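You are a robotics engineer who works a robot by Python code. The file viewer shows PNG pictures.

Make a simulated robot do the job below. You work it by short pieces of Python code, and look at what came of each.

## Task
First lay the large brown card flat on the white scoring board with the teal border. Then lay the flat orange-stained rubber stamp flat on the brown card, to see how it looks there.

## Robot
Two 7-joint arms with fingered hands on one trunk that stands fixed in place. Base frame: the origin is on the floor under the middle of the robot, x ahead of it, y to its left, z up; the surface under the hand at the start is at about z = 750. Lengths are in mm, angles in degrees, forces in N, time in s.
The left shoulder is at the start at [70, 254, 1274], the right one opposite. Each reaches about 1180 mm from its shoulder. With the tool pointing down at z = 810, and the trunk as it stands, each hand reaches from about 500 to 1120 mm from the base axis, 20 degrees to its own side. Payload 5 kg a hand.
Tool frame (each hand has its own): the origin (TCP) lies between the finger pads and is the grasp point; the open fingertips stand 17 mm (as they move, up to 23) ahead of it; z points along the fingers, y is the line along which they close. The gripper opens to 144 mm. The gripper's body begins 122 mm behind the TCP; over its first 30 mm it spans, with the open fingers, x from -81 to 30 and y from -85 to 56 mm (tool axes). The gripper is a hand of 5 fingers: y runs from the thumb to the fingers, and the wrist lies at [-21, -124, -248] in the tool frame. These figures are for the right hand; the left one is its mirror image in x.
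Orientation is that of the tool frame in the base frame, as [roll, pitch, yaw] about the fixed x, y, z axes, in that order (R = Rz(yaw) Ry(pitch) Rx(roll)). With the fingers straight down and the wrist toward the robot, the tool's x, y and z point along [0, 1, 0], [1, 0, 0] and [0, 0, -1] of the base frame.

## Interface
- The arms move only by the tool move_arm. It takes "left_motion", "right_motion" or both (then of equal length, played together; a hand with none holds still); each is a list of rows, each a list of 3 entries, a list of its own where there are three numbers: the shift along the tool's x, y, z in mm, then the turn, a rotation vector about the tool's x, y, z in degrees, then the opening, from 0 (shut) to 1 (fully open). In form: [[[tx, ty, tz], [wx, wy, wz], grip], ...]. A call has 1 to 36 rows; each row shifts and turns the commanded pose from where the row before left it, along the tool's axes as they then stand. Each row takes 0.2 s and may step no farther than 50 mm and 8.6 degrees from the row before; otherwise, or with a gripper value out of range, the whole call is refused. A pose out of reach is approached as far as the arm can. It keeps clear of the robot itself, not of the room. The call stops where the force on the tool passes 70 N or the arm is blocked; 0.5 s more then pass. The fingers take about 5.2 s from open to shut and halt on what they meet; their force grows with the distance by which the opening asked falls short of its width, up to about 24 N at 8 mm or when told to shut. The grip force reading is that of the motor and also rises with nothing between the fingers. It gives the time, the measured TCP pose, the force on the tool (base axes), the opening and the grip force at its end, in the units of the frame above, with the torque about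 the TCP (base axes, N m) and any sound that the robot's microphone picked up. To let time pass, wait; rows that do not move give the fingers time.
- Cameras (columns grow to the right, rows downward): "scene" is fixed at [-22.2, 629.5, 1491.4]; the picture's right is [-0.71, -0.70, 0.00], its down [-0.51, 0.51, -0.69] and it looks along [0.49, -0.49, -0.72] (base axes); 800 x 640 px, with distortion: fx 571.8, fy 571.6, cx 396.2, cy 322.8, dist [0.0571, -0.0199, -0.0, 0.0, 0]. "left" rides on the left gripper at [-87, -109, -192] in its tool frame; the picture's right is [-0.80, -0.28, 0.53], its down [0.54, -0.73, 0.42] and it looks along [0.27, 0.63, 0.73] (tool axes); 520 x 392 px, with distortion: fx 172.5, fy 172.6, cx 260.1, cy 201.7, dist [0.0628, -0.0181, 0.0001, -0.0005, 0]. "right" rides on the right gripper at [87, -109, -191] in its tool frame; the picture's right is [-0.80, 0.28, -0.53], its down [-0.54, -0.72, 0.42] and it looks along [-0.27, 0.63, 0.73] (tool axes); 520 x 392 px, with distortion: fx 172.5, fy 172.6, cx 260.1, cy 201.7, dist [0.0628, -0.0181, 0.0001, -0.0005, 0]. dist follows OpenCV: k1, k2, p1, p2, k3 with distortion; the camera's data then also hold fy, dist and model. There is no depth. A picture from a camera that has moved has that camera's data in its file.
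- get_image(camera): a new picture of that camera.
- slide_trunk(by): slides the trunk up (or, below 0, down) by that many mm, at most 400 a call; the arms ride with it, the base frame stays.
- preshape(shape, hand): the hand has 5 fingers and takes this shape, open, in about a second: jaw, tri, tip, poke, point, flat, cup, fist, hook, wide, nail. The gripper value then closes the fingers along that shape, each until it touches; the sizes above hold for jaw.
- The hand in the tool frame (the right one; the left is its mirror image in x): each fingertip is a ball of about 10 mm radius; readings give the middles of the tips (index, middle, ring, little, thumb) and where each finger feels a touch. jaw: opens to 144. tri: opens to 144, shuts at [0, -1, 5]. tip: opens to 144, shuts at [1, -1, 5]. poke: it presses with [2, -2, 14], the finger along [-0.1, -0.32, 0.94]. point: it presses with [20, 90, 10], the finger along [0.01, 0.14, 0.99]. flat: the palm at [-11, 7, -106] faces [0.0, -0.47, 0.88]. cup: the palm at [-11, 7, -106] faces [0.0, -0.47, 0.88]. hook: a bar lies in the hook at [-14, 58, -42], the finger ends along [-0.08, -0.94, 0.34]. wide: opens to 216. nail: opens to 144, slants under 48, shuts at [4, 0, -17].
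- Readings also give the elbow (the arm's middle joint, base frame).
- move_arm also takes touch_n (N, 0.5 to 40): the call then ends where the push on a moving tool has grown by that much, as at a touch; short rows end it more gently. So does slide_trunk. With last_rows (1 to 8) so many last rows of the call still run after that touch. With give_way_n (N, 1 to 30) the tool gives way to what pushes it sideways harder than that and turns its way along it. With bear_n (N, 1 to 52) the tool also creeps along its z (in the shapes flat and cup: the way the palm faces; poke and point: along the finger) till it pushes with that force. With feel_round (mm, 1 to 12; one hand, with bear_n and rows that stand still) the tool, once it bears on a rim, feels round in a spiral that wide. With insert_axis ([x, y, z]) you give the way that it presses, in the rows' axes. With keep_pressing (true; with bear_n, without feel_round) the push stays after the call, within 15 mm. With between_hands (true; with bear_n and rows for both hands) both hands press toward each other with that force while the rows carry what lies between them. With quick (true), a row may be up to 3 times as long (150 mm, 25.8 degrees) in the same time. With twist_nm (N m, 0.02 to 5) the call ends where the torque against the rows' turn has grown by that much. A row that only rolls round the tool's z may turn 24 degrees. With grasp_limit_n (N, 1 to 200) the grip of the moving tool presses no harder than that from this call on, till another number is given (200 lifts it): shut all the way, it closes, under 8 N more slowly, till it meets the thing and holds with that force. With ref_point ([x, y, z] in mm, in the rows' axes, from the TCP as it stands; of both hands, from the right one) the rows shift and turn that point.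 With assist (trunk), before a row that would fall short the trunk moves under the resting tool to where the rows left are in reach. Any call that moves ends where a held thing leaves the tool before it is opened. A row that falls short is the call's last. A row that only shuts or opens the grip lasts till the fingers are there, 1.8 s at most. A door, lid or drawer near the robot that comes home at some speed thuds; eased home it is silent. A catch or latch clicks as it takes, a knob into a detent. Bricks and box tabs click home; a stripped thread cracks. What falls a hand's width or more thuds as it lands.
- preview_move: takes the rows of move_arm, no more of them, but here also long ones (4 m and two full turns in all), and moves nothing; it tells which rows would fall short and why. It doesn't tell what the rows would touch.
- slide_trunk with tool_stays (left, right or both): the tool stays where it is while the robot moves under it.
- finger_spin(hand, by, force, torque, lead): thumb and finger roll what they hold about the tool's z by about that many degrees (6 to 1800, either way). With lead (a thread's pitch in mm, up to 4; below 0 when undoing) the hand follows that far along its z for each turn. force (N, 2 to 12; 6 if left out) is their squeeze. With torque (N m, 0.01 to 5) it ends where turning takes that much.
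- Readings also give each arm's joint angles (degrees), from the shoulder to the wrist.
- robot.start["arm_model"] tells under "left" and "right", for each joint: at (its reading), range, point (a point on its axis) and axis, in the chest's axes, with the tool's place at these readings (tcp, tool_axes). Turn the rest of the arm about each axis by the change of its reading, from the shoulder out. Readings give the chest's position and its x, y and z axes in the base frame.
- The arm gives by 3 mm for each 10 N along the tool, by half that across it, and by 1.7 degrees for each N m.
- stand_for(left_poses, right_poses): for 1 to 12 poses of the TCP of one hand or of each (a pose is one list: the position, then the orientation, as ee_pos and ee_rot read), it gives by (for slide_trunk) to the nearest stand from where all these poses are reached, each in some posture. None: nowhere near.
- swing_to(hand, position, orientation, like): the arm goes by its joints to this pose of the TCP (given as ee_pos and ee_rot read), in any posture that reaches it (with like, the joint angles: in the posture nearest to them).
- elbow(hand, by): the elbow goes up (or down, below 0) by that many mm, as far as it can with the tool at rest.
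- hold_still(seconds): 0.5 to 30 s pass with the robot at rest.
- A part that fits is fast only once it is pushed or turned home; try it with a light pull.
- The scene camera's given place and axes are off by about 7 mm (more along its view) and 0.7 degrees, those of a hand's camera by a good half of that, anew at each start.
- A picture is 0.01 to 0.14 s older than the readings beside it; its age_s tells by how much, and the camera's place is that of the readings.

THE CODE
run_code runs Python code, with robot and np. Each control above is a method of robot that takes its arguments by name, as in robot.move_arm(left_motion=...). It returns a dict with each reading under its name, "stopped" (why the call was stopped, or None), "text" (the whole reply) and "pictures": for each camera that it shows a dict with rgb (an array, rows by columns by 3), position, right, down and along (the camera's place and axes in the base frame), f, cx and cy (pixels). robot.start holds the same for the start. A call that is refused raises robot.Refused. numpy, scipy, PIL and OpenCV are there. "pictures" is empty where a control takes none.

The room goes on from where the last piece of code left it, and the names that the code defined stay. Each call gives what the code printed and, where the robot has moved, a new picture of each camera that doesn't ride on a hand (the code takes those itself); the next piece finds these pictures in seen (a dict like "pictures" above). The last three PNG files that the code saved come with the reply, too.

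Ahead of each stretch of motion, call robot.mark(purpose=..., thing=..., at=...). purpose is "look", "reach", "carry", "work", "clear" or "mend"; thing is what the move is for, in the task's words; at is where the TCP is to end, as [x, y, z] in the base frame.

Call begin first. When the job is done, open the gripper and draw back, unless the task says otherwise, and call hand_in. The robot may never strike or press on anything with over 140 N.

Request:
begin()

```text
The code runs in /workdir/runs/start0.
clock: 0.0
left_ee_pos: [495.0, 603.8, 927.8]
left_ee_rot: [-179.9, 0.0, 90.1]
left_contact_force: [-0.7, 1.3, 0.0]
left_ft_torque: [-0.01, -0.05, 0.02]
left_width: 143.5
left_gripper_force: 0.1
left_shape: jaw
left_fingertips: [[-9.2, 80.7, 4.8], [15.9, 82.5, 6.3], [38.2, 83.1, -0.2], [61.4, 80.4, -25.9], [0.8, -83.4, 2.5]]
left_joint angles: [-16.3, 41.8, 41.1, 124.6, 55.8, -88.2, -1.4]
left_elbow: [0.7, 582.1, 944.2]
right_ee_pos: [864.1, -64.8, 924.6]
right_ee_rot: [-179.8, 0.1, 90.0]
right_contact_force: [-1.1, -0.4, 0.1]
right_ft_torque: [0.04, -0.01, 0.02]
right_width: 143.9
right_gripper_force: 0.0
right_shape: jaw
right_fingertips: [[9.6, 80.2, 5.1], [-15.6, 82.1, 5.9], [-39.6, 83.2, 0.0], [-60.9, 79.5, -25.2], [0.1, -83.4, 3.1]]
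right_joint angles: [40.8, -1.2, -19.3, 88.8, 0.1, -92.7, 19.4]
right_elbow: [401.2, -230.5, 942.2]
trunk travel left (down, up): [-371.0, 569.0]
chest position: [5.5, 2.7, 1273.2]
chest axes: [[1.0, 0.0004, -0.0044], [-0.0004, 1.0, -0.0024], [0.0044, 0.0024, 1.0]]
at 0 s; pictures: scene
```

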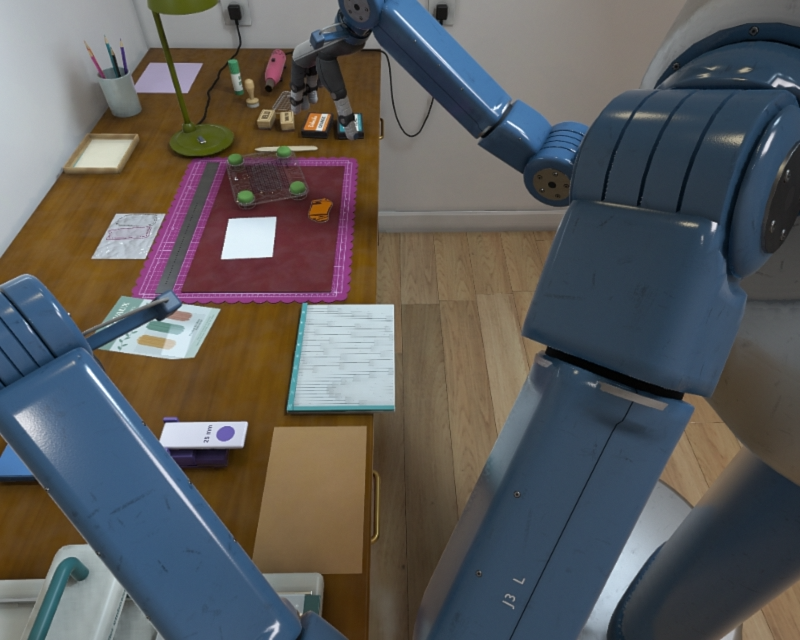

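```python
from PIL import Image
import cv2, json
print(robot.start.keys())
print(robot.start['arm_model'])
P={}
for c in ['scene','left','right']:
    r=robot.get_image(camera=c)
    p=r['pictures'][c]; P[c]=p
    print(c,{k:v for k,v in p.items() if k!='rgb'})
    im=Image.fromarray(p['rgb']); 
    im=im.resize((im.width*2,im.height*2),Image.LANCZOS); im.save(c+'.png')
```

```text
dict_keys(['stopped', 'text', 'clock', 'left_ee_pos', 'left_ee_rot', 'left_contact_force', 'left_ft_torque', 'left_width', 'left_gripper_force', 'left_shape', 'left_fingertips', 'left_joint angles', 'left_elbow', 'right_ee_pos', 'right_ee_rot', 'right_contact_force', 'right_ft_torque', 'right_width', 'right_gripper_force', 'right_shape', 'right_fingertips', 'right_joint angles', 'right_elbow', 'trunk travel left (down, up)', 'chest position', 'chest axes', 'pictures', 'arm_model'])
{'left': {'at': [-16.31, 41.79, 41.12, 124.64, 55.76, -88.18, -1.44], 'range': [[-66.0, 170.0], [-23.0, 147.0], [-147.0, 147.0], [2.0, 144.0], [-164.0, 164.0], [-115.0, 115.0], [-172.0, 172.0]], 'point': [[64.4, 168.6, 1.1], [64.4, 250.6, 1.3], [35.4, 344.4, -99.0], [-2.4, 580.5, -325.7], [120.8, 612.8, -261.6], [359.6, 619.7, -90.6], [393.0, 619.9, -134.3]], 'axis': [[0.0, -1.0, -0.0024], [0.961, 0.0007, -0.2767], [0.2063, -0.6681, 0.7149], [0.493, -0.5601, -0.6657], [-0.8127, -0.0233, -0.5823], [0.0206, -0.9997, 0.0112], [-0.6079, -0.0036, 0.794]], 'slides': [False, False, False, False, False, False, False], 'tcp': [485.8, 599.5, -337.9], 'tool_axes': [[-0.0006, 1.0, 0.004], [1.0, 0.0006, 0.0077], [0.0077, 0.004, -1.0]]}, 'right': {'at': [40.85, -1.24, -19.34, 88.83, 0.11, -92.66, 19.41], 'range': [[-66.0, 170.0], [-23.0, 147.0], [-147.0, 147.0], [2.0, 144.0], [-164.0, 164.0], [-115.0, 115.0], [-172.0, 172.0]], 'point':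 [[64.4, -174.8, 0.3], [64.4, -256.8, 0.1], [156.7, -253.5, -105.7], [396.8, -234.3, -330.4], [518.9, -188.0, -272.9], [730.3, -91.1, -93.5], [763.7, -90.9, -137.1]], 'axis': [[0.0, -1.0, -0.0024], [-0.7536, 0.0016, -0.6573], [0.6572, 0.0234, -0.7534], [0.263, -0.9438, 0.2001], [0.7196, 0.33, 0.6109], [0.2643, -0.9438, 0.1985], [0.608, 0.0032, -0.794]], 'slides': [False, False, False, False, False, False, False], 'tcp': [856.5, -68.8, -340.6], 'tool_axes': [[-0.0005, 1.0, 0.0037], [1.0, 0.0004, 0.0077], [0.0077, 0.0037, -1.0]]}}
scene {'position': array([ -22.2,  629.5, 1491.4]), 'right': array([-0.711 , -0.7032,  0.    ]), 'down': array([-0.5085,  0.5141, -0.6907]), 'along': array([ 0.4857, -0.4911, -0.7231]), 'f': 571.8, 'cx': 396.2, 'cy': 322.8, 'fy': 571.6, 'dist': array([ 0.0571, -0.0199, -0.    ,  0.    ,  0.    ]), 'model': 'radial', 'age_s': 0.12}
left {'position': array([ 385.4,  517.6, 1118.5]), 'right': array([-0.2835, -0.796 , -0.5348]), 'down': array([-0.7264,  0.5423, -0.4221]), 'along': array([ 0.6261,  0.2689, -0.732 ]), 'f': 172.5, 'cx': 260.1, 'cy': 201.7, 'fy': 172.6, 'dist': array([ 0.0628, -0.0181,  0.0001, -0.0005,  0.    ]), 'model': 'radial', 'age_s': 0.049}
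right {'position': array([ 755.7,   23.4, 1116.4]), 'right': array([ 0.2842, -0.796 ,  0.5345]), 'down': array([-0.7256, -0.543 , -0.4227]), 'along': array([ 0.6267, -0.2677, -0.7319]), 'f': 172.5, 'cx': 260.1, 'cy': 201.7, 'fy': 172.6, 'dist': array([ 0.0628, -0.0181,  0.0001, -0.0005,  0.    ]), 'model': 'radial', 'age_s': 0.033}
at 0 s; pictures: scene.png, left.png, right.png
```

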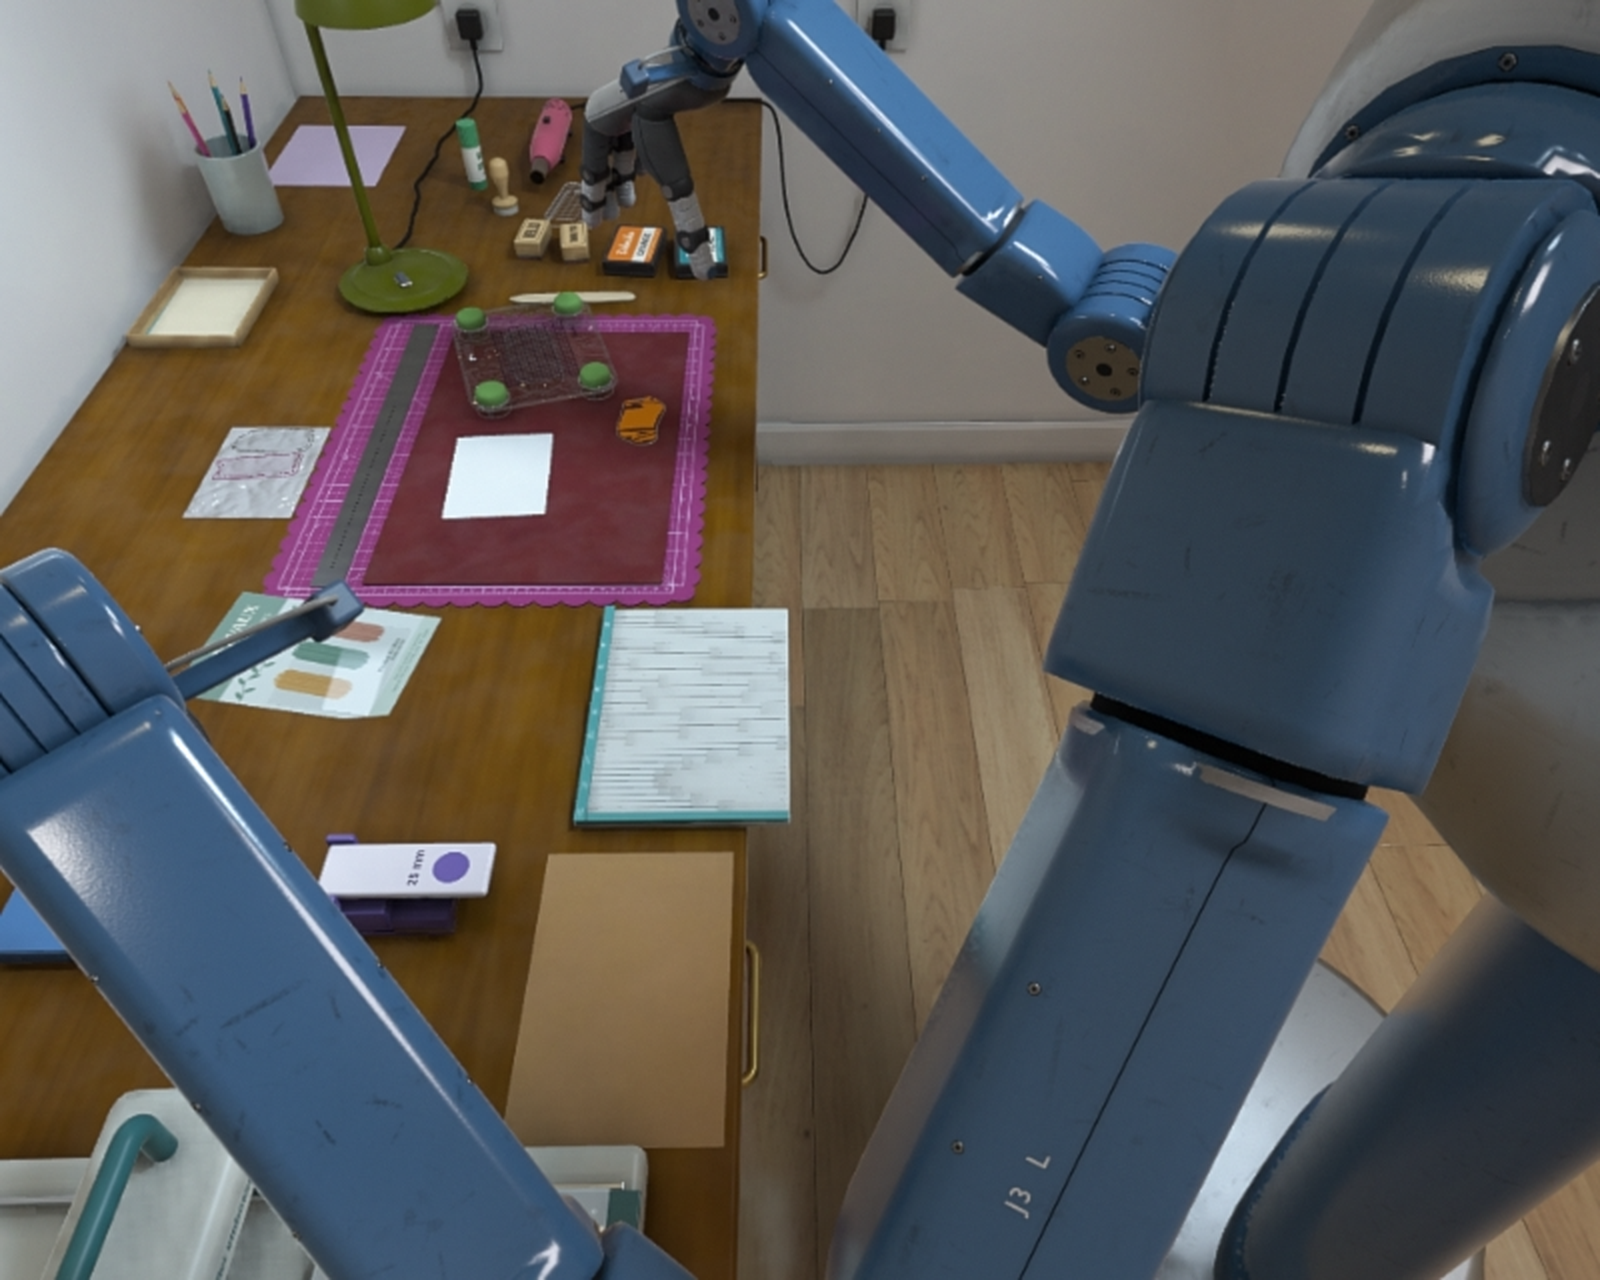

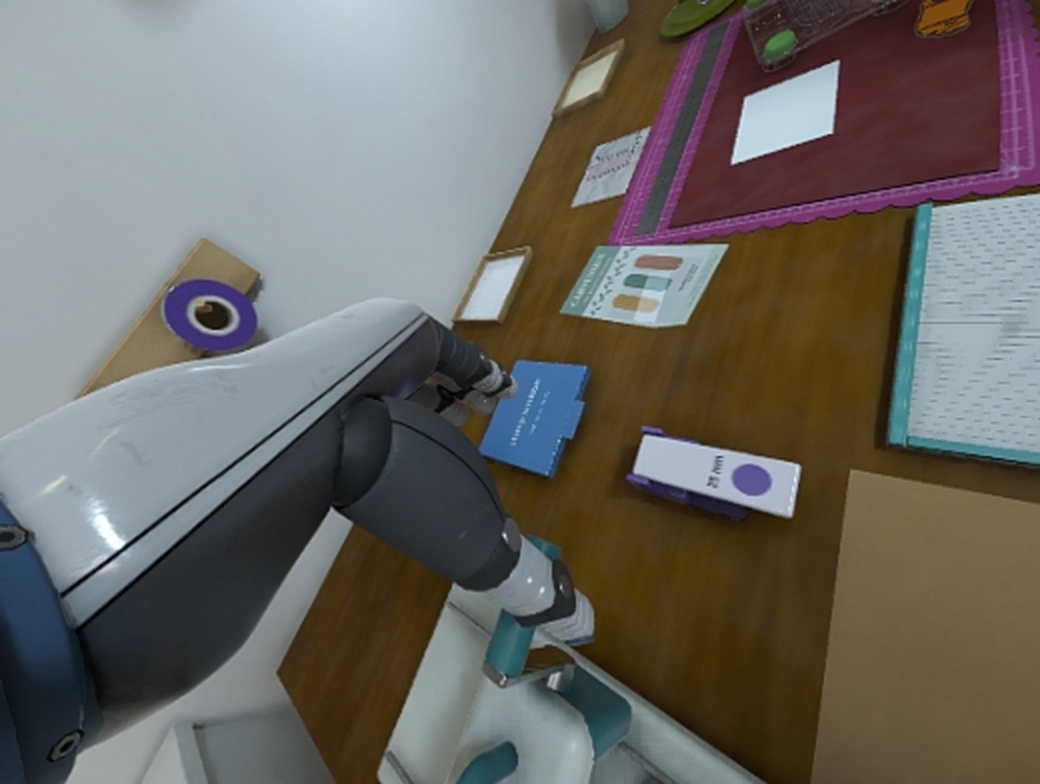

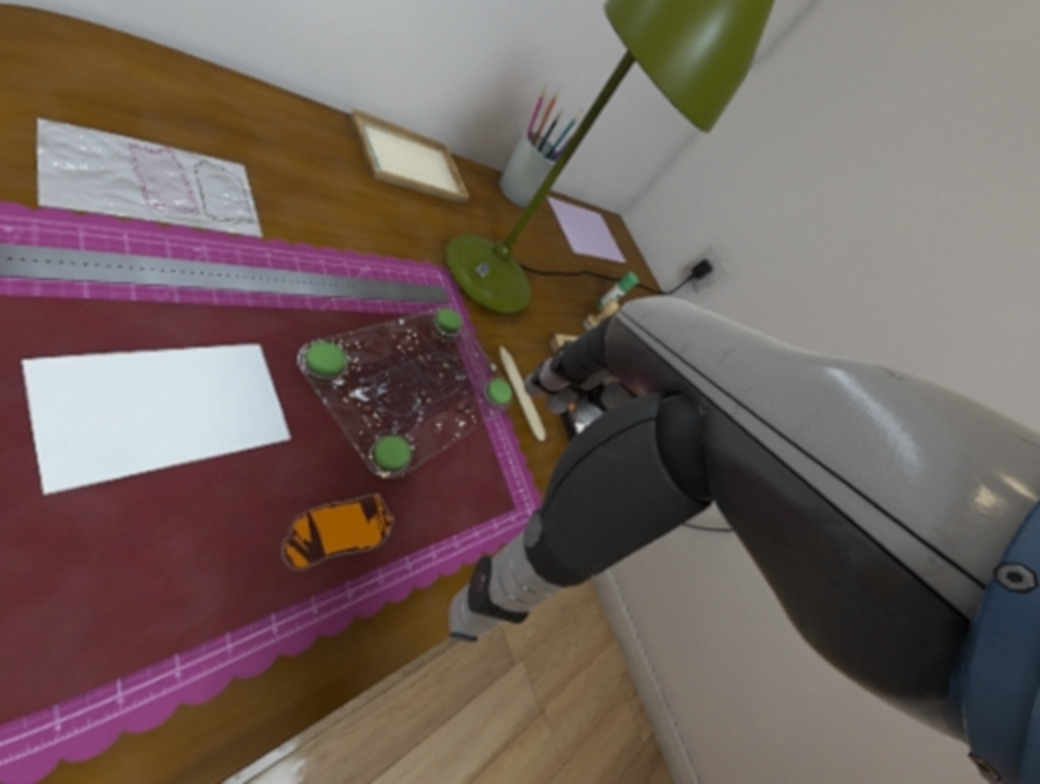

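```python
from scipy.spatial.transform import Rotation as Rot
def K(p): return np.array([[p['f'],0,p['cx']],[0,p.get('fy',p['f']),p['cy']],[0,0,1]])
def Rc(p): return np.array([p['right'],p['down'],p['along']])
def ray(p,u,v):
    n=cv2.undistortPointsIter(np.array([[[u,v]]],float),K(p),np.array(p['dist']),None,None,(3,100,1e-9))[0,0]
    d=Rc(p).T@np.array([n[0],n[1],1]); return d/np.linalg.norm(d)
def hit(p,u,v,z=750):
    d=ray(p,u,v); o=np.array(p['position']); return o+d*(z-o[2])/d[2]
def proj(p,X):
    X=np.atleast_2d(np.array(X,float)); c=(X-p['position'])@Rc(p).T
    x=c[:,0]/c[:,2]; y=c[:,1]/c[:,2]; r2=x*x+y*y; k1,k2,p1,p2,k3=p['dist']
    s=1+k1*r2+k2*r2**2+k3*r2**3
    xd=x*s+2*p1*x*y+p2*(r2+2*x*x); yd=y*s+p1*(r2+2*y*y)+2*p2*x*y
    uv=np.stack([p['f']*xd+p['cx'],p.get('fy',p['f'])*yd+p['cy']],1)
    uv[(c[:,2]<=0)|(r2>4.2)]=-1e4
    return uv
def tri(obs):
    A=np.zeros((3,3));b=np.zeros(3)
    for p,u,v in obs:
        d=ray(p,u,v);M=np.eye(3)-np.outer(d,d);A+=M;b+=M@p['position']
    X=np.linalg.solve(A,b)
    return X,[np.linalg.norm(np.cross(X-p['position'],ray(p,u,v))) for p,u,v in obs]
np.set_printoptions(precision=1,suppress=True)
S=P['scene']
for n,pts in dict(card=[(549,854),(734,852),(724,1146),(503,1146)],board=[(605,606),(788,609),(790,821),(573,822)],edge=[(761,100),(757,460),(753,600),(747,835),(739,1270)],stamp=[(640,420)]).items():
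    for u,v in pts: print(n,hit(S,(u-.5)/2,(v-.5)/2))
def crop(p,u0,v0,u1,v1,s,name):
    im=Image.fromarray(p['rgb'][v0:v1,u0:u1]).resize(((u1-u0)*s,(v1-v0)*s),Image.BICUBIC); im.save(name)
crop(S,230,280,430,620,4,'a.png')
crop(S,280,180,370,240,12,'b.png')
crop(P['right'],130,230,220,300,12,'c.png')
```

```text
card [453.9 412.1 750. ]
card [354.8 312.3 750. ]
card [201.2 465.1 750. ]
card [300.2 561.8 750. ]
board [635.6 211.8 750. ]
board [512.4  95.4 750. ]
board [344.5 262.  750. ]
board [464.3 381.3 750. ]
edge [1369.8 -704.7  750. ]
edge [694.7 -41.2 750. ]
edge [544.1 109.9 750. ]
edge [358.9 294.6 750. ]
edge [144.  506.2 750. ]
stamp [837.7  -0.5 750. ]
at 0 s; pictures: a.png, b.png, c.png
```

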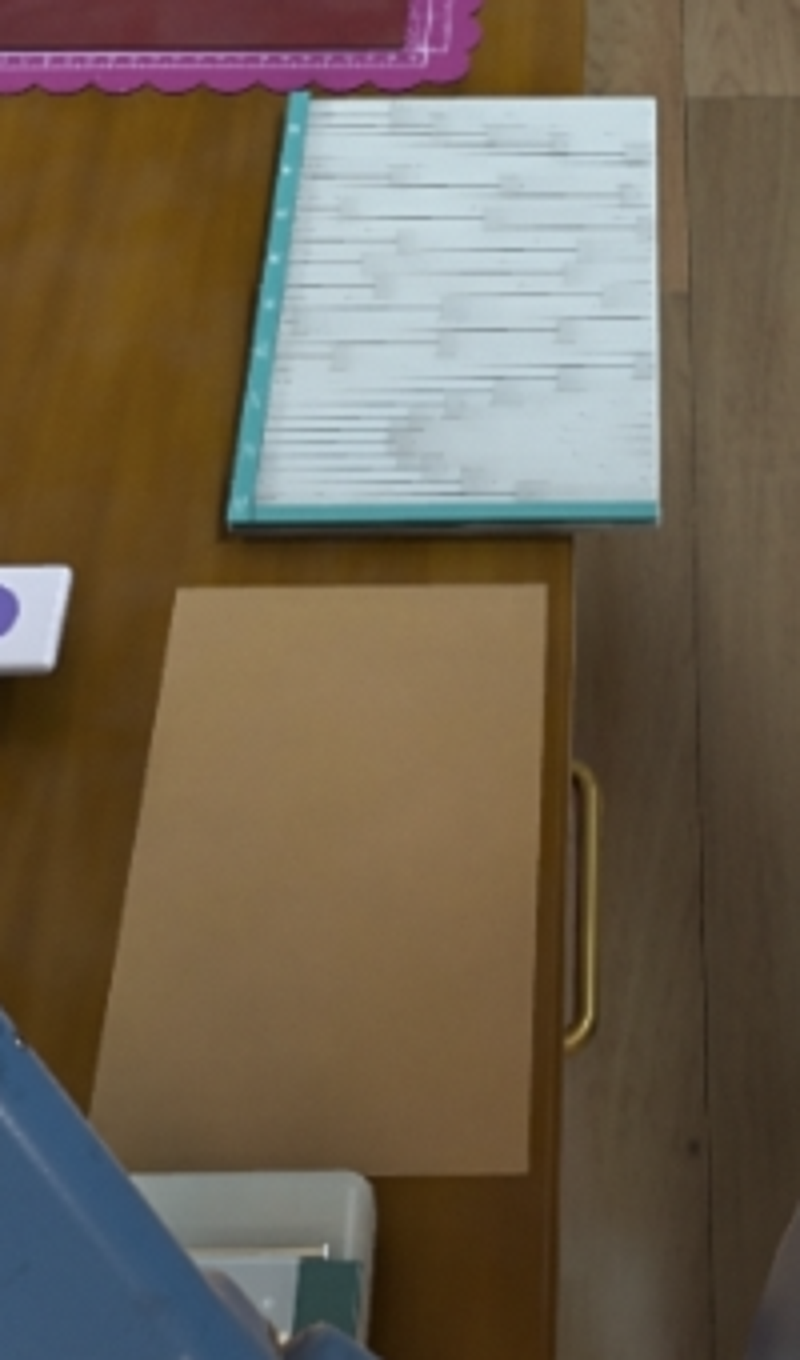

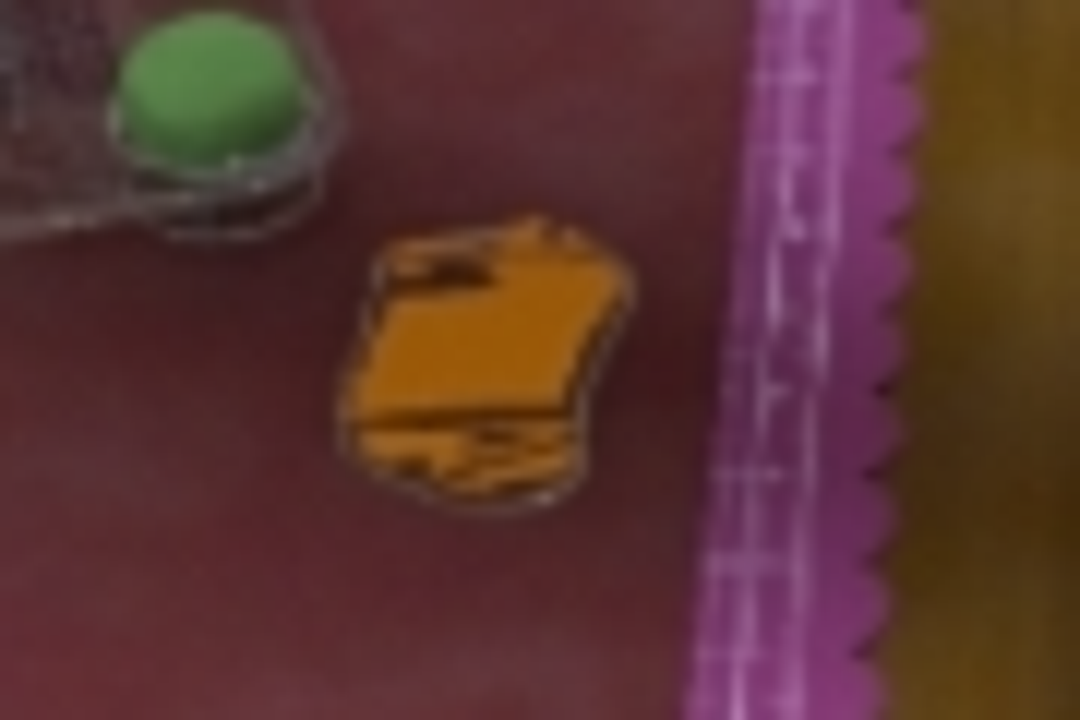

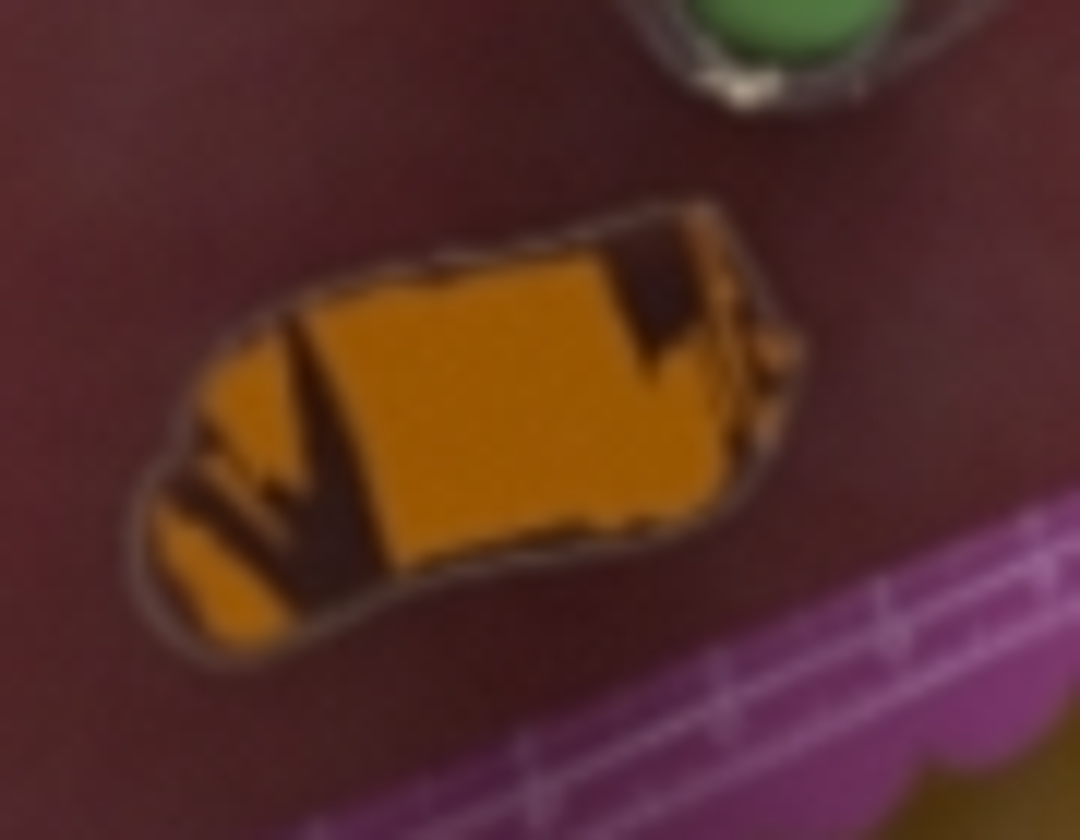

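```python
from PIL import ImageDraw
ang=np.radians(-44.65)
U=np.array([np.cos(ang),np.sin(ang),0]); V=np.array([-np.sin(ang),np.cos(ang),0]); Z=np.array([0,0,1.])
D=np.array([U,V,Z]).T   # desk->base
def d2b(x): return D@np.array(x,float)
def b2d(x): return D.T@np.array(x,float)
def rect(p,u0,u1,v0,v1,z,s,name=None,grid=50):
    uu,vv=np.meshgrid(np.arange(u0,u1,1/s),np.arange(v1,v0,-1/s))
    X=np.stack([uu.ravel(),vv.ravel(),np.full(uu.size,z)],1)@D.T
    uv=proj(p,X).astype(np.float32)
    im=cv2.remap(p['rgb'],uv[:,0].reshape(uu.shape),uv[:,1].reshape(uu.shape),cv2.INTER_CUBIC)
    im=Image.fromarray(im); dr=ImageDraw.Draw(im,'RGBA')
    if grid:
        for u in range(int(np.ceil(u0/grid))*grid,int(u1),grid):
            dr.line([((u-u0)*s,0),((u-u0)*s,im.height)],fill=(255,255,0,70)); dr.text(((u-u0)*s+2,2),str(u),fill=(255,255,0,255))
        for v in range(int(np.ceil(v0/grid))*grid,int(v1),grid):
            dr.line([(0,(v1-v)*s),(im.width,(v1-v)*s)],fill=(255,255,0,70)); dr.text((2,(v1-v)*s+2),str(v),fill=(255,255,0,255))
    if name: im.save(name)
    return im
rect(S,-400,850,350,1100,750,1.2,'a.png')
rect(P['left'],-400,850,350,1100,750,1.2,'b.png')
rect(P['right'],-400,850,350,1100,750,1.2,'c.png')
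for k in ['left_ee_pos','right_ee_pos','left_elbow','right_elbow']: print(k,b2d(robot.start[k]))
print(b2d([70,254,1274]),b2d([70,-254,1274]), b2d(S['position']))
```

```text
left_ee_pos [-72.2 777.4 927.8]
right_ee_pos [660.3 561.2 924.6]
left_elbow [-408.6  414.6  944.2]
right_elbow [447.4 118.  942.2]
[-128.7  229.9 1274. ] [ 228.3 -131.5 1274. ] [-458.2  432.2 1491.4]
at 0 s; pictures: a.png, b.png, c.png
```

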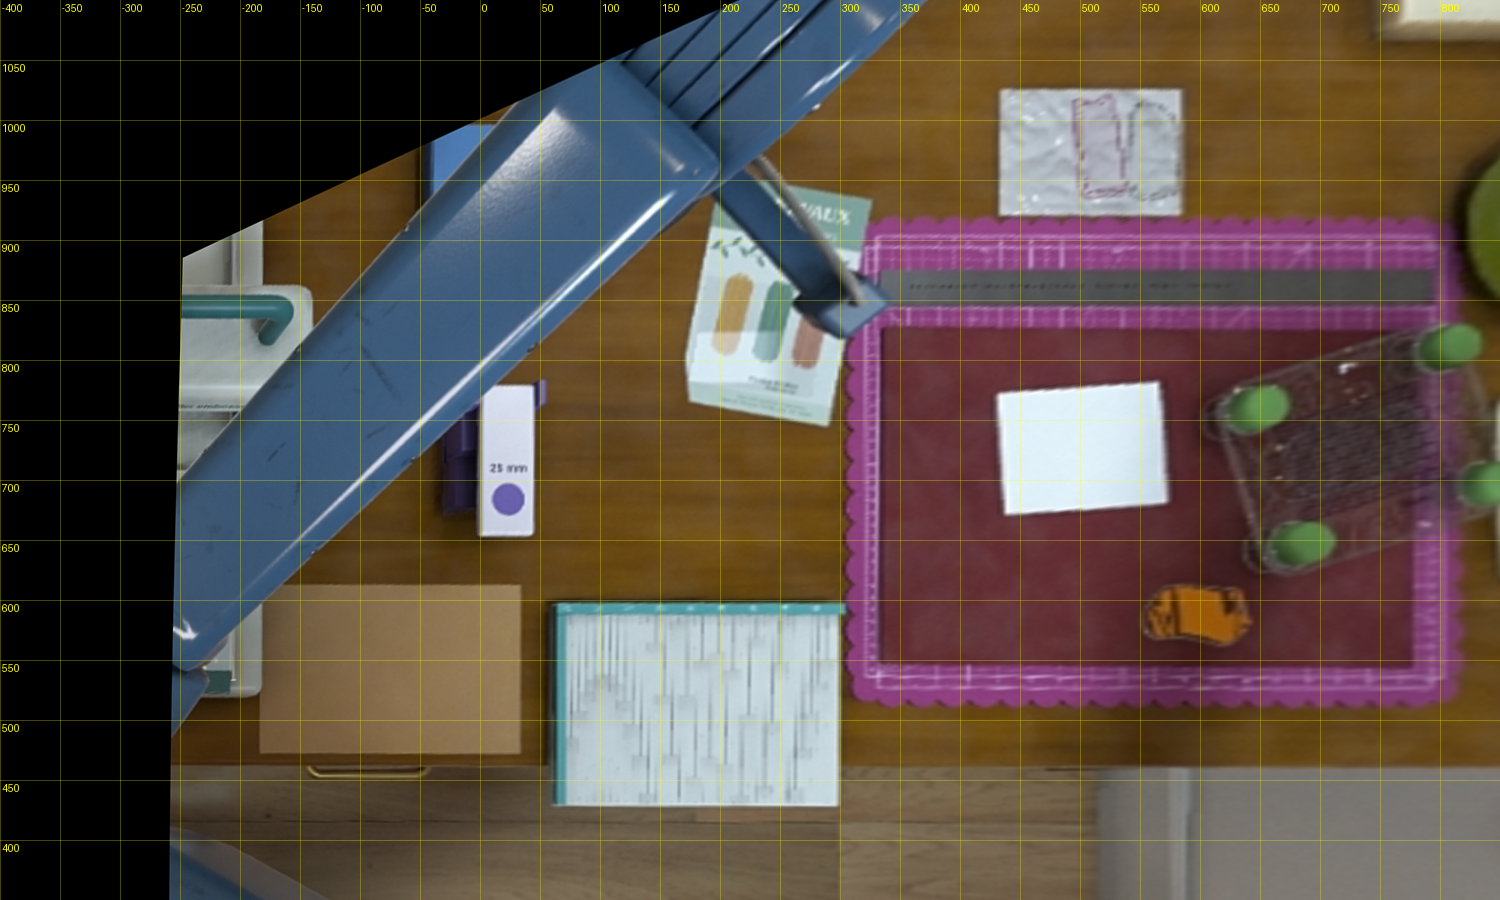

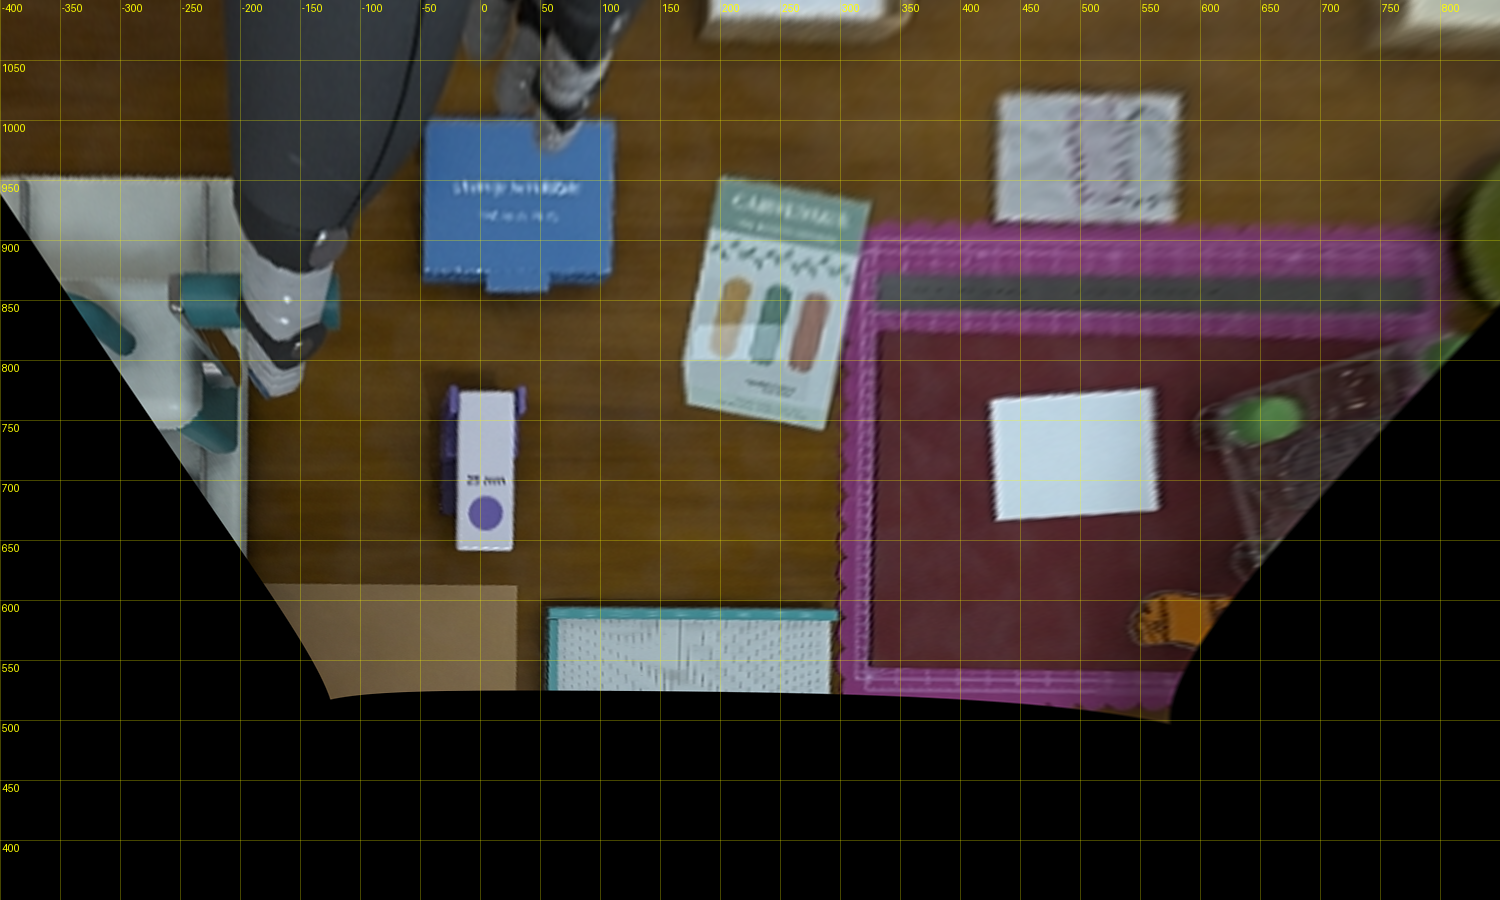

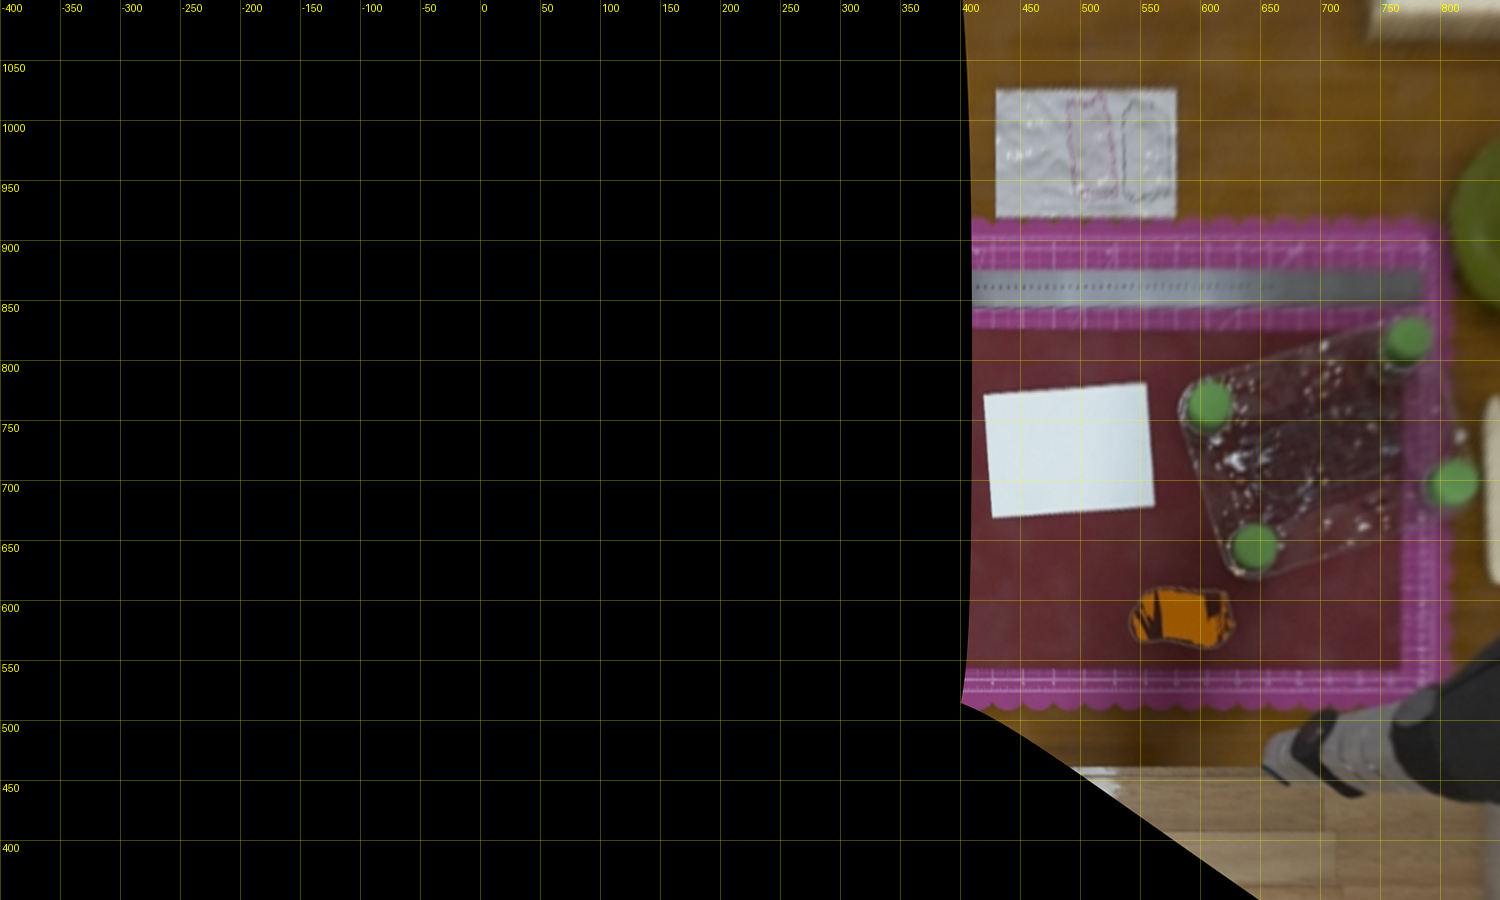

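```python
last=robot.start
def pose(hand,r=None):
    r=r or last
    return np.array(r[hand+'_ee_pos'],float),Rot.from_euler('xyz',r[hand+'_ee_rot'],degrees=True).as_matrix()
def ori(alpha,theta,up=True,roll=0):
    a,t=np.radians([alpha,theta])
    h=np.array([np.cos(a),np.sin(a),0])
    z=h*np.cos(t)-Z*np.sin(t); y=h*np.sin(t)+Z*np.cos(t)
    if not up: y=-y
    x=np.cross(y,z)
    return D@np.array([x,y,z]).T@Rot.from_euler('z',roll,degrees=True).as_matrix()
def eul(R): return Rot.from_matrix(R).as_euler('xyz',degrees=True)
def rows_from(p,R,poses):
    out=[]
    for q,Q,g in poses:
        out.append([(R.T@(q-p)).tolist(),Rot.from_matrix(R.T@Q).as_rotvec(degrees=True).tolist(),float(g)])
        p,R=q,Q
    return out
p0,R0=pose('right')
for al in [120,135,150]:
    Rd=ori(120,60); Rp=ori(al,0)
    drag=d2b([-75,525,760])-Rd@np.array([-3,82,6])
    poses=[(drag+[0,0,100],Rd,1),(drag,Rd,1),(drag-50*V,Rd,1),(d2b([-75,435,751]),Rp,.2),(d2b([-75,435,785]),Rp,0),(d2b([180,410,785]),Rp,0),(d2b([180,410,760]),Rp,0)]
    r=robot.preview_move(right_motion=rows_from(p0,R0,poses))
    print(al,r['text'])
```

```text
120 every row is in reach
right fingertips at the last pose, as now bent (base frame): [[408.0, 172.0, 842.0], [433.0, 166.0, 843.0], [453.0, 155.0, 844.0], [468.0, 124.0, 841.0], [417.0, 168.0, 678.0]]
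135 every row is in reach
right fingertips at the last pose, as now bent (base frame): [[407.0, 170.0, 842.0], [432.0, 171.0, 843.0], [455.0, 165.0, 844.0], [477.0, 139.0, 841.0], [416.0, 168.0, 678.0]]
150 every row is in reach
right fingertips at the last pose, as now bent (base frame): [[406.0, 167.0, 842.0], [430.0, 175.0, 843.0], [453.0, 175.0, 844.0], [481.0, 156.0, 841.0], [415.0, 168.0, 678.0]]
at 0 s; pictures: scene
```

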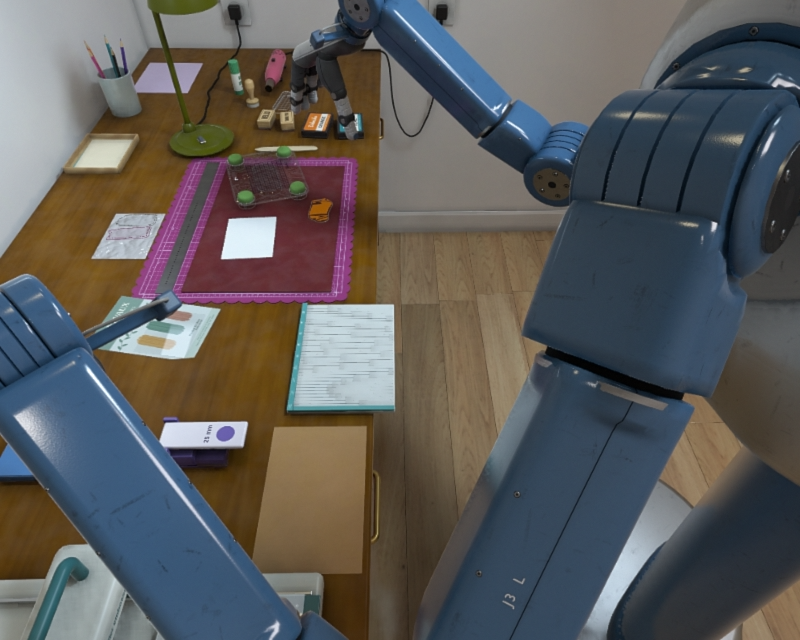

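```python
AM=robot.start['arm_model']
CP=np.array(robot.start['chest position']); CA=np.array(robot.start['chest axes']).T
def fk(hand,q):
    m=AM[hand]; R=np.eye(3); t=np.zeros(3); pts=[];axs=[]
    for i in range(7):
        p=np.array(m['point'][i]); a=np.array(m['axis'][i]); a=a/np.linalg.norm(a)
        pts.append(CP+CA@(R@p+t)); axs.append(CA@R@a)
        Ri=Rot.from_rotvec(a*np.radians(q[i]-m['at'][i])).as_matrix()
        t=R@(p-Ri@p)+t; R=R@Ri
    return CP+CA@(R@np.array(m['tcp'])+t), CA@R@np.array(m['tool_axes']).T, np.array(pts), np.array(axs)
def ik(hand,q,p,R):
    q=np.array(q,float); rg=np.array(AM[hand]['range'])
    for it in range(200):
        x,Q,pts,axs=fk(hand,q)
        e=np.r_[(p-x)/300,Rot.from_matrix(R@Q.T).as_rotvec()]
        if np.linalg.norm(e)<1e-3: break
        if np.linalg.norm(e)>.08: e*=.08/np.linalg.norm(e)
        J=np.array([np.r_[np.cross(a,x-c)/300,a] for a,c in zip(axs,pts)]).T
        q+=np.degrees(J.T@np.linalg.solve(J@J.T+1e-3*np.eye(6),e)); q=np.clip(q,rg[:,0],rg[:,1])
    return q,np.linalg.norm(e),pts
print(fk('right',AM['right']['at'])[0])
for al in [90,100,110,120,135]:
    Rd=ori(al,60); Rp=ori(al,0)
    drag=d2b([-75,525,760])-Rd@np.array([-3,82,6])
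    poses=[(drag+[0,0,100],Rd,1),(drag,Rd,1),(drag-50*V,Rd,1),(d2b([-75,435,751]),Rp,.2),(d2b([-75,435,785]),Rp,0),(d2b([180,405,785]),Rp,0),(d2b([180,405,760]),Rp,0)]
    r=robot.preview_move(right_motion=rows_from(p0,R0,poses))
    print(al,r['text'].split('right fingertips')[0])
    q=AM['right']['at']
    for p,R,g in poses:
        q,e,pts=ik('right',q,p,R); print('   ',q,round(e,3),'elbow',b2d(pts[3]),'wrist',b2d(pts[5]))
```

```text
[860.5 -66.6 929. ]
90 right hand would fall short: row 1 (row 1: the arm would meet the robot's body; short by 90.0 mm and 6.0 degrees; another posture of the arm reaches the last pose; with assist the robot looks for a place from which the rows are in reach)

    [ -6.1  -3.  -80.2 115.5 -41.5 -58.7  32.9] 0.0 elbow [ 155.8 -119.7  810.1] wrist [-56.7 219.3 977. ]
    [ -6.9   0.3 -78.6 105.5 -47.3 -48.   43.1] 0.0 elbow [ 170.6 -143.3  808.1] wrist [-56.7 219.3 877. ]
    [-10.2   4.9 -80.  110.2 -50.8 -48.3  44.3] 0.0 elbow [ 177.6 -189.3  810.7] wrist [-56.7 169.3 877. ]
    [   6.6    0.4  -96.8   70.9 -134.   -73.5  132.2] 0.0 elbow [241.3 -73.9 808.1] wrist [-53.7 186.8 626.8]
    [   6.7    2.1  -96.2   77.6 -133.2  -69.7  128.9] 0.0 elbow [252.3 -82.9 807.5] wrist [-53.6 186.8 660.7]
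    [  17.9   24.4  -91.7   91.7 -128.9  -69.6  141.4] 0.001 elbow [ 437.2 -151.4  853.8] wrist [201.3 156.8 660.9]
    [  17.6   22.9  -92.2   87.2 -129.8  -72.   143.5] 0.0 elbow [ 428.4 -144.3  849.3] wrist [201.3 156.8 635.7]
100 every row is in reach

    [ -4.8  -0.4 -75.  118.7 -25.1 -53.4  18.9] 0.0 elbow [ 180.8 -126.2  806.8] wrist [ -3.9 227.  977. ]
    [ -6.7   2.7 -73.  108.6 -29.3 -40.2  24.8] 0.0 elbow [ 188.4 -154.9  806.6] wrist [ -3.9 227.1 877. ]
    [-10.7   7.3 -73.7 113.4 -32.5 -39.7  25.5] 0.0 elbow [ 191.2 -204.4  811.5] wrist [ -3.9 177.1 877. ]
    [-28.6 -14.7 -34.7  73.7 -41.7  67.6  11. ] 0.0 elbow [  -3.  -166.4  866.8] wrist [-10.9 194.3 626.7]
    [-31.  -13.9 -36.3  80.2 -43.   63.7  13.1] 0.001 elbow [ -12.3 -183.   874. ] wrist [-10.9 194.3 660.7]
    [-21.   -0.3 -24.9  91.2 -35.7  61.2  31.9] 0.001 elbow [ 118.4 -216.5  825.4] wrist [244.1 164.3 660.9]
    [-19.9  -0.9 -24.4  86.7 -35.   64.2  30.3] 0.0 elbow [ 121.6 -206.9  822.9] wrist [244.1 164.3 635.7]
110 every row is in reach

    [ -1.5   1.6 -70.5 120.   -6.6 -51.3   5.3] 0.001 elbow [ 213.7 -117.3  804.8] wrist [ 46.8 243.7 977. ]
    [ -3.1   4.8 -69.8 109.8  -7.8 -37.5   6.8] 0.0 elbow [ 223.2 -145.3  804.6] wrist [ 46.8 244.  876.9]
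    [ -7.3   9.3 -70.3 114.9 -10.4 -36.9   6.9] 0.0 elbow [ 224.9 -195.2  808.7] wrist [ 46.8 194.  876.9]
    [-11.7  -0.1 -59.1  74.9 -13.6  57.8   3.2] 0.001 elbow [ 151.4 -163.7  811.8] wrist [ 30.  208.9 626.8]
    [-12.7   1.3 -59.6  81.4 -14.   53.1   3.9] 0.0 elbow [ 153.1 -177.7  812.7] wrist [ 29.9 209.  660.7]
    [ -3.8  18.3 -50.2  89.5  -6.3  56.   18.4] 0.001 elbow [ 308.5 -223.2  820.4] wrist [285.  179.1 660.9]
    [ -3.3  17.1 -50.4  84.9  -6.4  59.3  17.9] 0.0 elbow [ 304.6 -213.7  817.9] wrist [284.9 179.1 635.7]
120 every row is in reach

    [  2.8   2.7 -66.5 119.3  12.3 -51.3  -7.8] 0.0 elbow [247.6 -98.  805.9] wrist [ 93.7 269.3 976.9]
    [  1.9   6.1 -67.6 109.1  14.1 -37.7 -10.5] 0.0 elbow [ 261.4 -123.9  805.6] wrist [ 93.7 269.4 876.9]
    [ -2.2  10.6 -68.  114.6  11.8 -37.4 -10.4] 0.0 elbow [ 263.5 -173.3  807.5] wrist [ 93.7 219.4 876.9]
    [  8.4   6.2 -84.3  74.6  14.9  57.7  -6.2] 0.0 elbow [291.  -92.  810.2] wrist [ 67.5 230.8 626.7]
    [  8.4   8.  -83.8  81.1  15.3  53.   -7. ] 0.0 elbow [ 300.8 -102.4  810.9] wrist [ 67.6 230.7 660.7]
    [ 18.9  26.7 -79.3  86.7  19.6  61.3   7.1] 0.001 elbow [ 458.9 -156.2  865.6] wrist [322.6 200.7 660.9]
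    [ 18.7  25.1 -79.9  82.1  18.9  64.4   7.5] 0.0 elbow [ 449.8 -147.5  860.2] wrist [322.5 200.8 635.7]
135 every row is in reach

    [  8.8   2.  -60.6 114.5  38.5 -55.7 -27.9] 0.0 elbow [281.2 -59.  813. ] wrist [154.2 321.6 976.9]
    [  7.4   5.  -62.6 104.6  44.1 -44.3 -37.3] 0.0 elbow [289.8 -84.6 810.8] wrist [154.1 321.7 876.9]
    [  3.6   9.6 -63.  110.7  42.2 -44.3 -36.6] 0.0 elbow [ 293.8 -132.9  808.9] wrist [154.1 271.8 876.9]
    [  -7.4   -3.9  -48.6   71.4  138.5  -68.1 -140.4] 0.0 elbow [ 161.4 -115.8  809.4] wrist [115.5 274.6 626.7]
    [  -8.4   -2.5  -49.4   78.   137.6  -64.  -137.4] 0.0 elbow [ 162.5 -130.1  809. ] wrist [115.5 274.5 660.7]
    [   0.9   11.2  -38.6   80.5  147.2  -73.1 -125.6] 0.001 elbow [ 301.6 -156.3  810.8] wrist [370.6 244.5 660.9]
    [   1.6   10.1  -38.6   75.7  147.3  -76.1 -127.6] 0.0 elbow [ 299.4 -145.8  810. ] wrist [370.5 244.6 635.7]
at 0 s; pictures: scene
```

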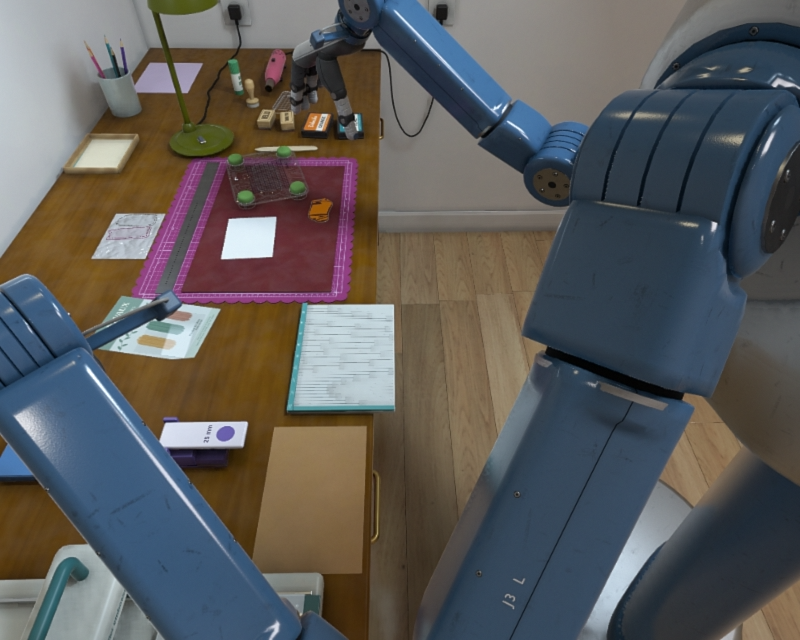

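```python
from scipy.spatial.transform import Slerp
def slerp(R0,R1,s): return R0@Rot.from_rotvec(Rot.from_matrix(R0.T@R1).as_rotvec()*s).as_matrix()
def bez(pts,s):
    pts=[np.array(p,float) for p in pts]
    while len(pts)>1: pts=[a*(1-s)+b*s for a,b in zip(pts[:-1],pts[1:])]
    return pts[0]
def ease(n,k=3):
    w=np.array([min(1,(i+.7)/k,(n-i-.3)/k) for i in range(n)]); return np.cumsum(w)/w.sum()
def arc(pts,fr):
    ss=np.linspace(0,1,400); X=np.array([bez(pts,s) for s in ss]); L=np.r_[0,np.cumsum(np.linalg.norm(np.diff(X,axis=0),axis=1))]
    return [bez(pts,np.interp(f*L[-1],L,ss)) for f in fr]
def show(r,hand='right'):
    global last; last=r
    p,R=pose(hand,r)
    print('t',r['clock'],'stopped',r['stopped'],'| tcp desk',b2d(p),'rot',r[hand+'_ee_rot'],'F',r[hand+'_contact_force'],'T',r[hand+'_ft_torque'],'w',r[hand+'_width'],'gf',r[hand+'_gripper_force'])
    print(' tips tool',r[hand+'_fingertips'])
    print(' tips desk',[b2d(p+R@np.array(t)).round(1).tolist() for t in r[hand+'_fingertips']])
    print(' q',r[hand+'_joint angles'],'elbow',b2d(r[hand+'_elbow']),{k:v for k,v in r.items() if k not in robot.start})
def lim(rows): return max(np.linalg.norm(r[0]) for r in rows),max(np.linalg.norm(r[1]) for r in rows)
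AL=113
Rd=ori(AL,60); tipm=np.array([-3,81.2,5.5])
goal=d2b([-76,530,780])-Rd@tipm
p0,R0=pose('right')
fr=ease(24)
ps=arc([p0,d2b([250,470,925]),goal+[0,0,130],goal],fr)
poses=[(p,slerp(R0,Rd,min(1,f/.93)),1) for p,f in zip(ps,fr)]
rows=rows_from(p0,R0,poses); print(lim(rows))
for p,R,g in poses: print(b2d(p),'thumb',b2d(p+R@[0,-83,3]),'tips',b2d(p+R@tipm))
print(robot.preview_move(right_motion=rows)['text'])
```

```text
(np.float64(36.52606506255385), np.float64(3.718249346187854))
[651.9 559.3 924.6] thumb [593.7 500.2 921.4] tips [711.1 615.1 919.3]
[631.7 554.9 924.5] thumb [575.5 494.  920.3] tips [689.  612.7 920.3]
[599.6 548.1 924.3] thumb [546.6 484.4 918.2] tips [653.7 608.9 921.7]
[563.8 540.8 923.7] thumb [514.7 474.3 915.5] tips [614.3 604.7 923.1]
[528.  533.8 922.8] thumb [482.9 464.8 912.5] tips [574.6 600.5 924.3]
[492.1 527.  921.6] thumb [451.2 455.8 909.1] tips [534.8 596.3 925.2]
[456.2 520.5 920. ] thumb [419.6 447.4 905.3] tips [494.7 592.  925.8]
[420.2 514.3 917.9] thumb [388.  439.7 901.1] tips [454.5 587.8 925.9]
[384.3 508.4 915.5] thumb [356.6 432.5 896.4] tips [414.1 583.5 925.7]
[348.3 502.8 912.5] thumb [325.2 425.9 891.2] tips [373.7 579.2 925. ]
[312.3 497.5 909. ] thumb [293.9 420.  885.4] tips [333.2 574.8 923.7]
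[276.4 492.4 904.8] thumb [262.6 414.7 879. ] tips [292.6 570.4 921.7]
[240.5 487.7 899.9] thumb [231.4 410.  871.8] tips [252. 566. 919.]
[204.7 483.3 894. ] thumb [200.3 406.  863.9] tips [211.6 561.5 915.4]
[169.1 479.1 887.2] thumb [169.3 402.6 854.9] tips [171.2 557.1 910.8]
[133.7 475.3 879.1] thumb [138.6 399.9 844.7] tips [131.2 552.6 904.8]
[ 98.7 471.9 869.4] thumb [108.1 397.9 833. ] tips [ 91.5 548.1 897.2]
[ 64.2 468.9 857.7] thumb [ 78.1 396.5 819.3] tips [ 52.5 543.7 887.5]
[ 30.8 466.2 843.1] thumb [ 49.1 395.9 802.9] tips [ 14.6 539.4 874.9]
[ -0.6 464.1 824.7] thumb [ 21.9 396.1 782.7] tips [-21.3 535.3 858.4]
[-27.9 462.5 800.6] thumb [ -1.2 397.2 756.9] tips [-52.8 531.5 836.1]
[-45.  461.7 772.7] thumb [-17.5 397.  728.6] tips [-70.8 530.2 808.6]
[-49.8 461.6 752.7] thumb [-22.3 396.8 708.6] tips [-75.6 530.  788.5]
[-50.2 461.6 744.2] thumb [-22.7 396.8 700.1] tips [-76. 530. 780.]
every row is in reach
right fingertips at the last pose, as now bent (base frame): [[307.0, 434.0, 782.0], [331.0, 426.0, 781.0], [351.0, 416.0, 787.0], [366.0, 393.0, 808.0], [263.0, 298.0, 701.0]]
at 0 s; pictures: scene
```

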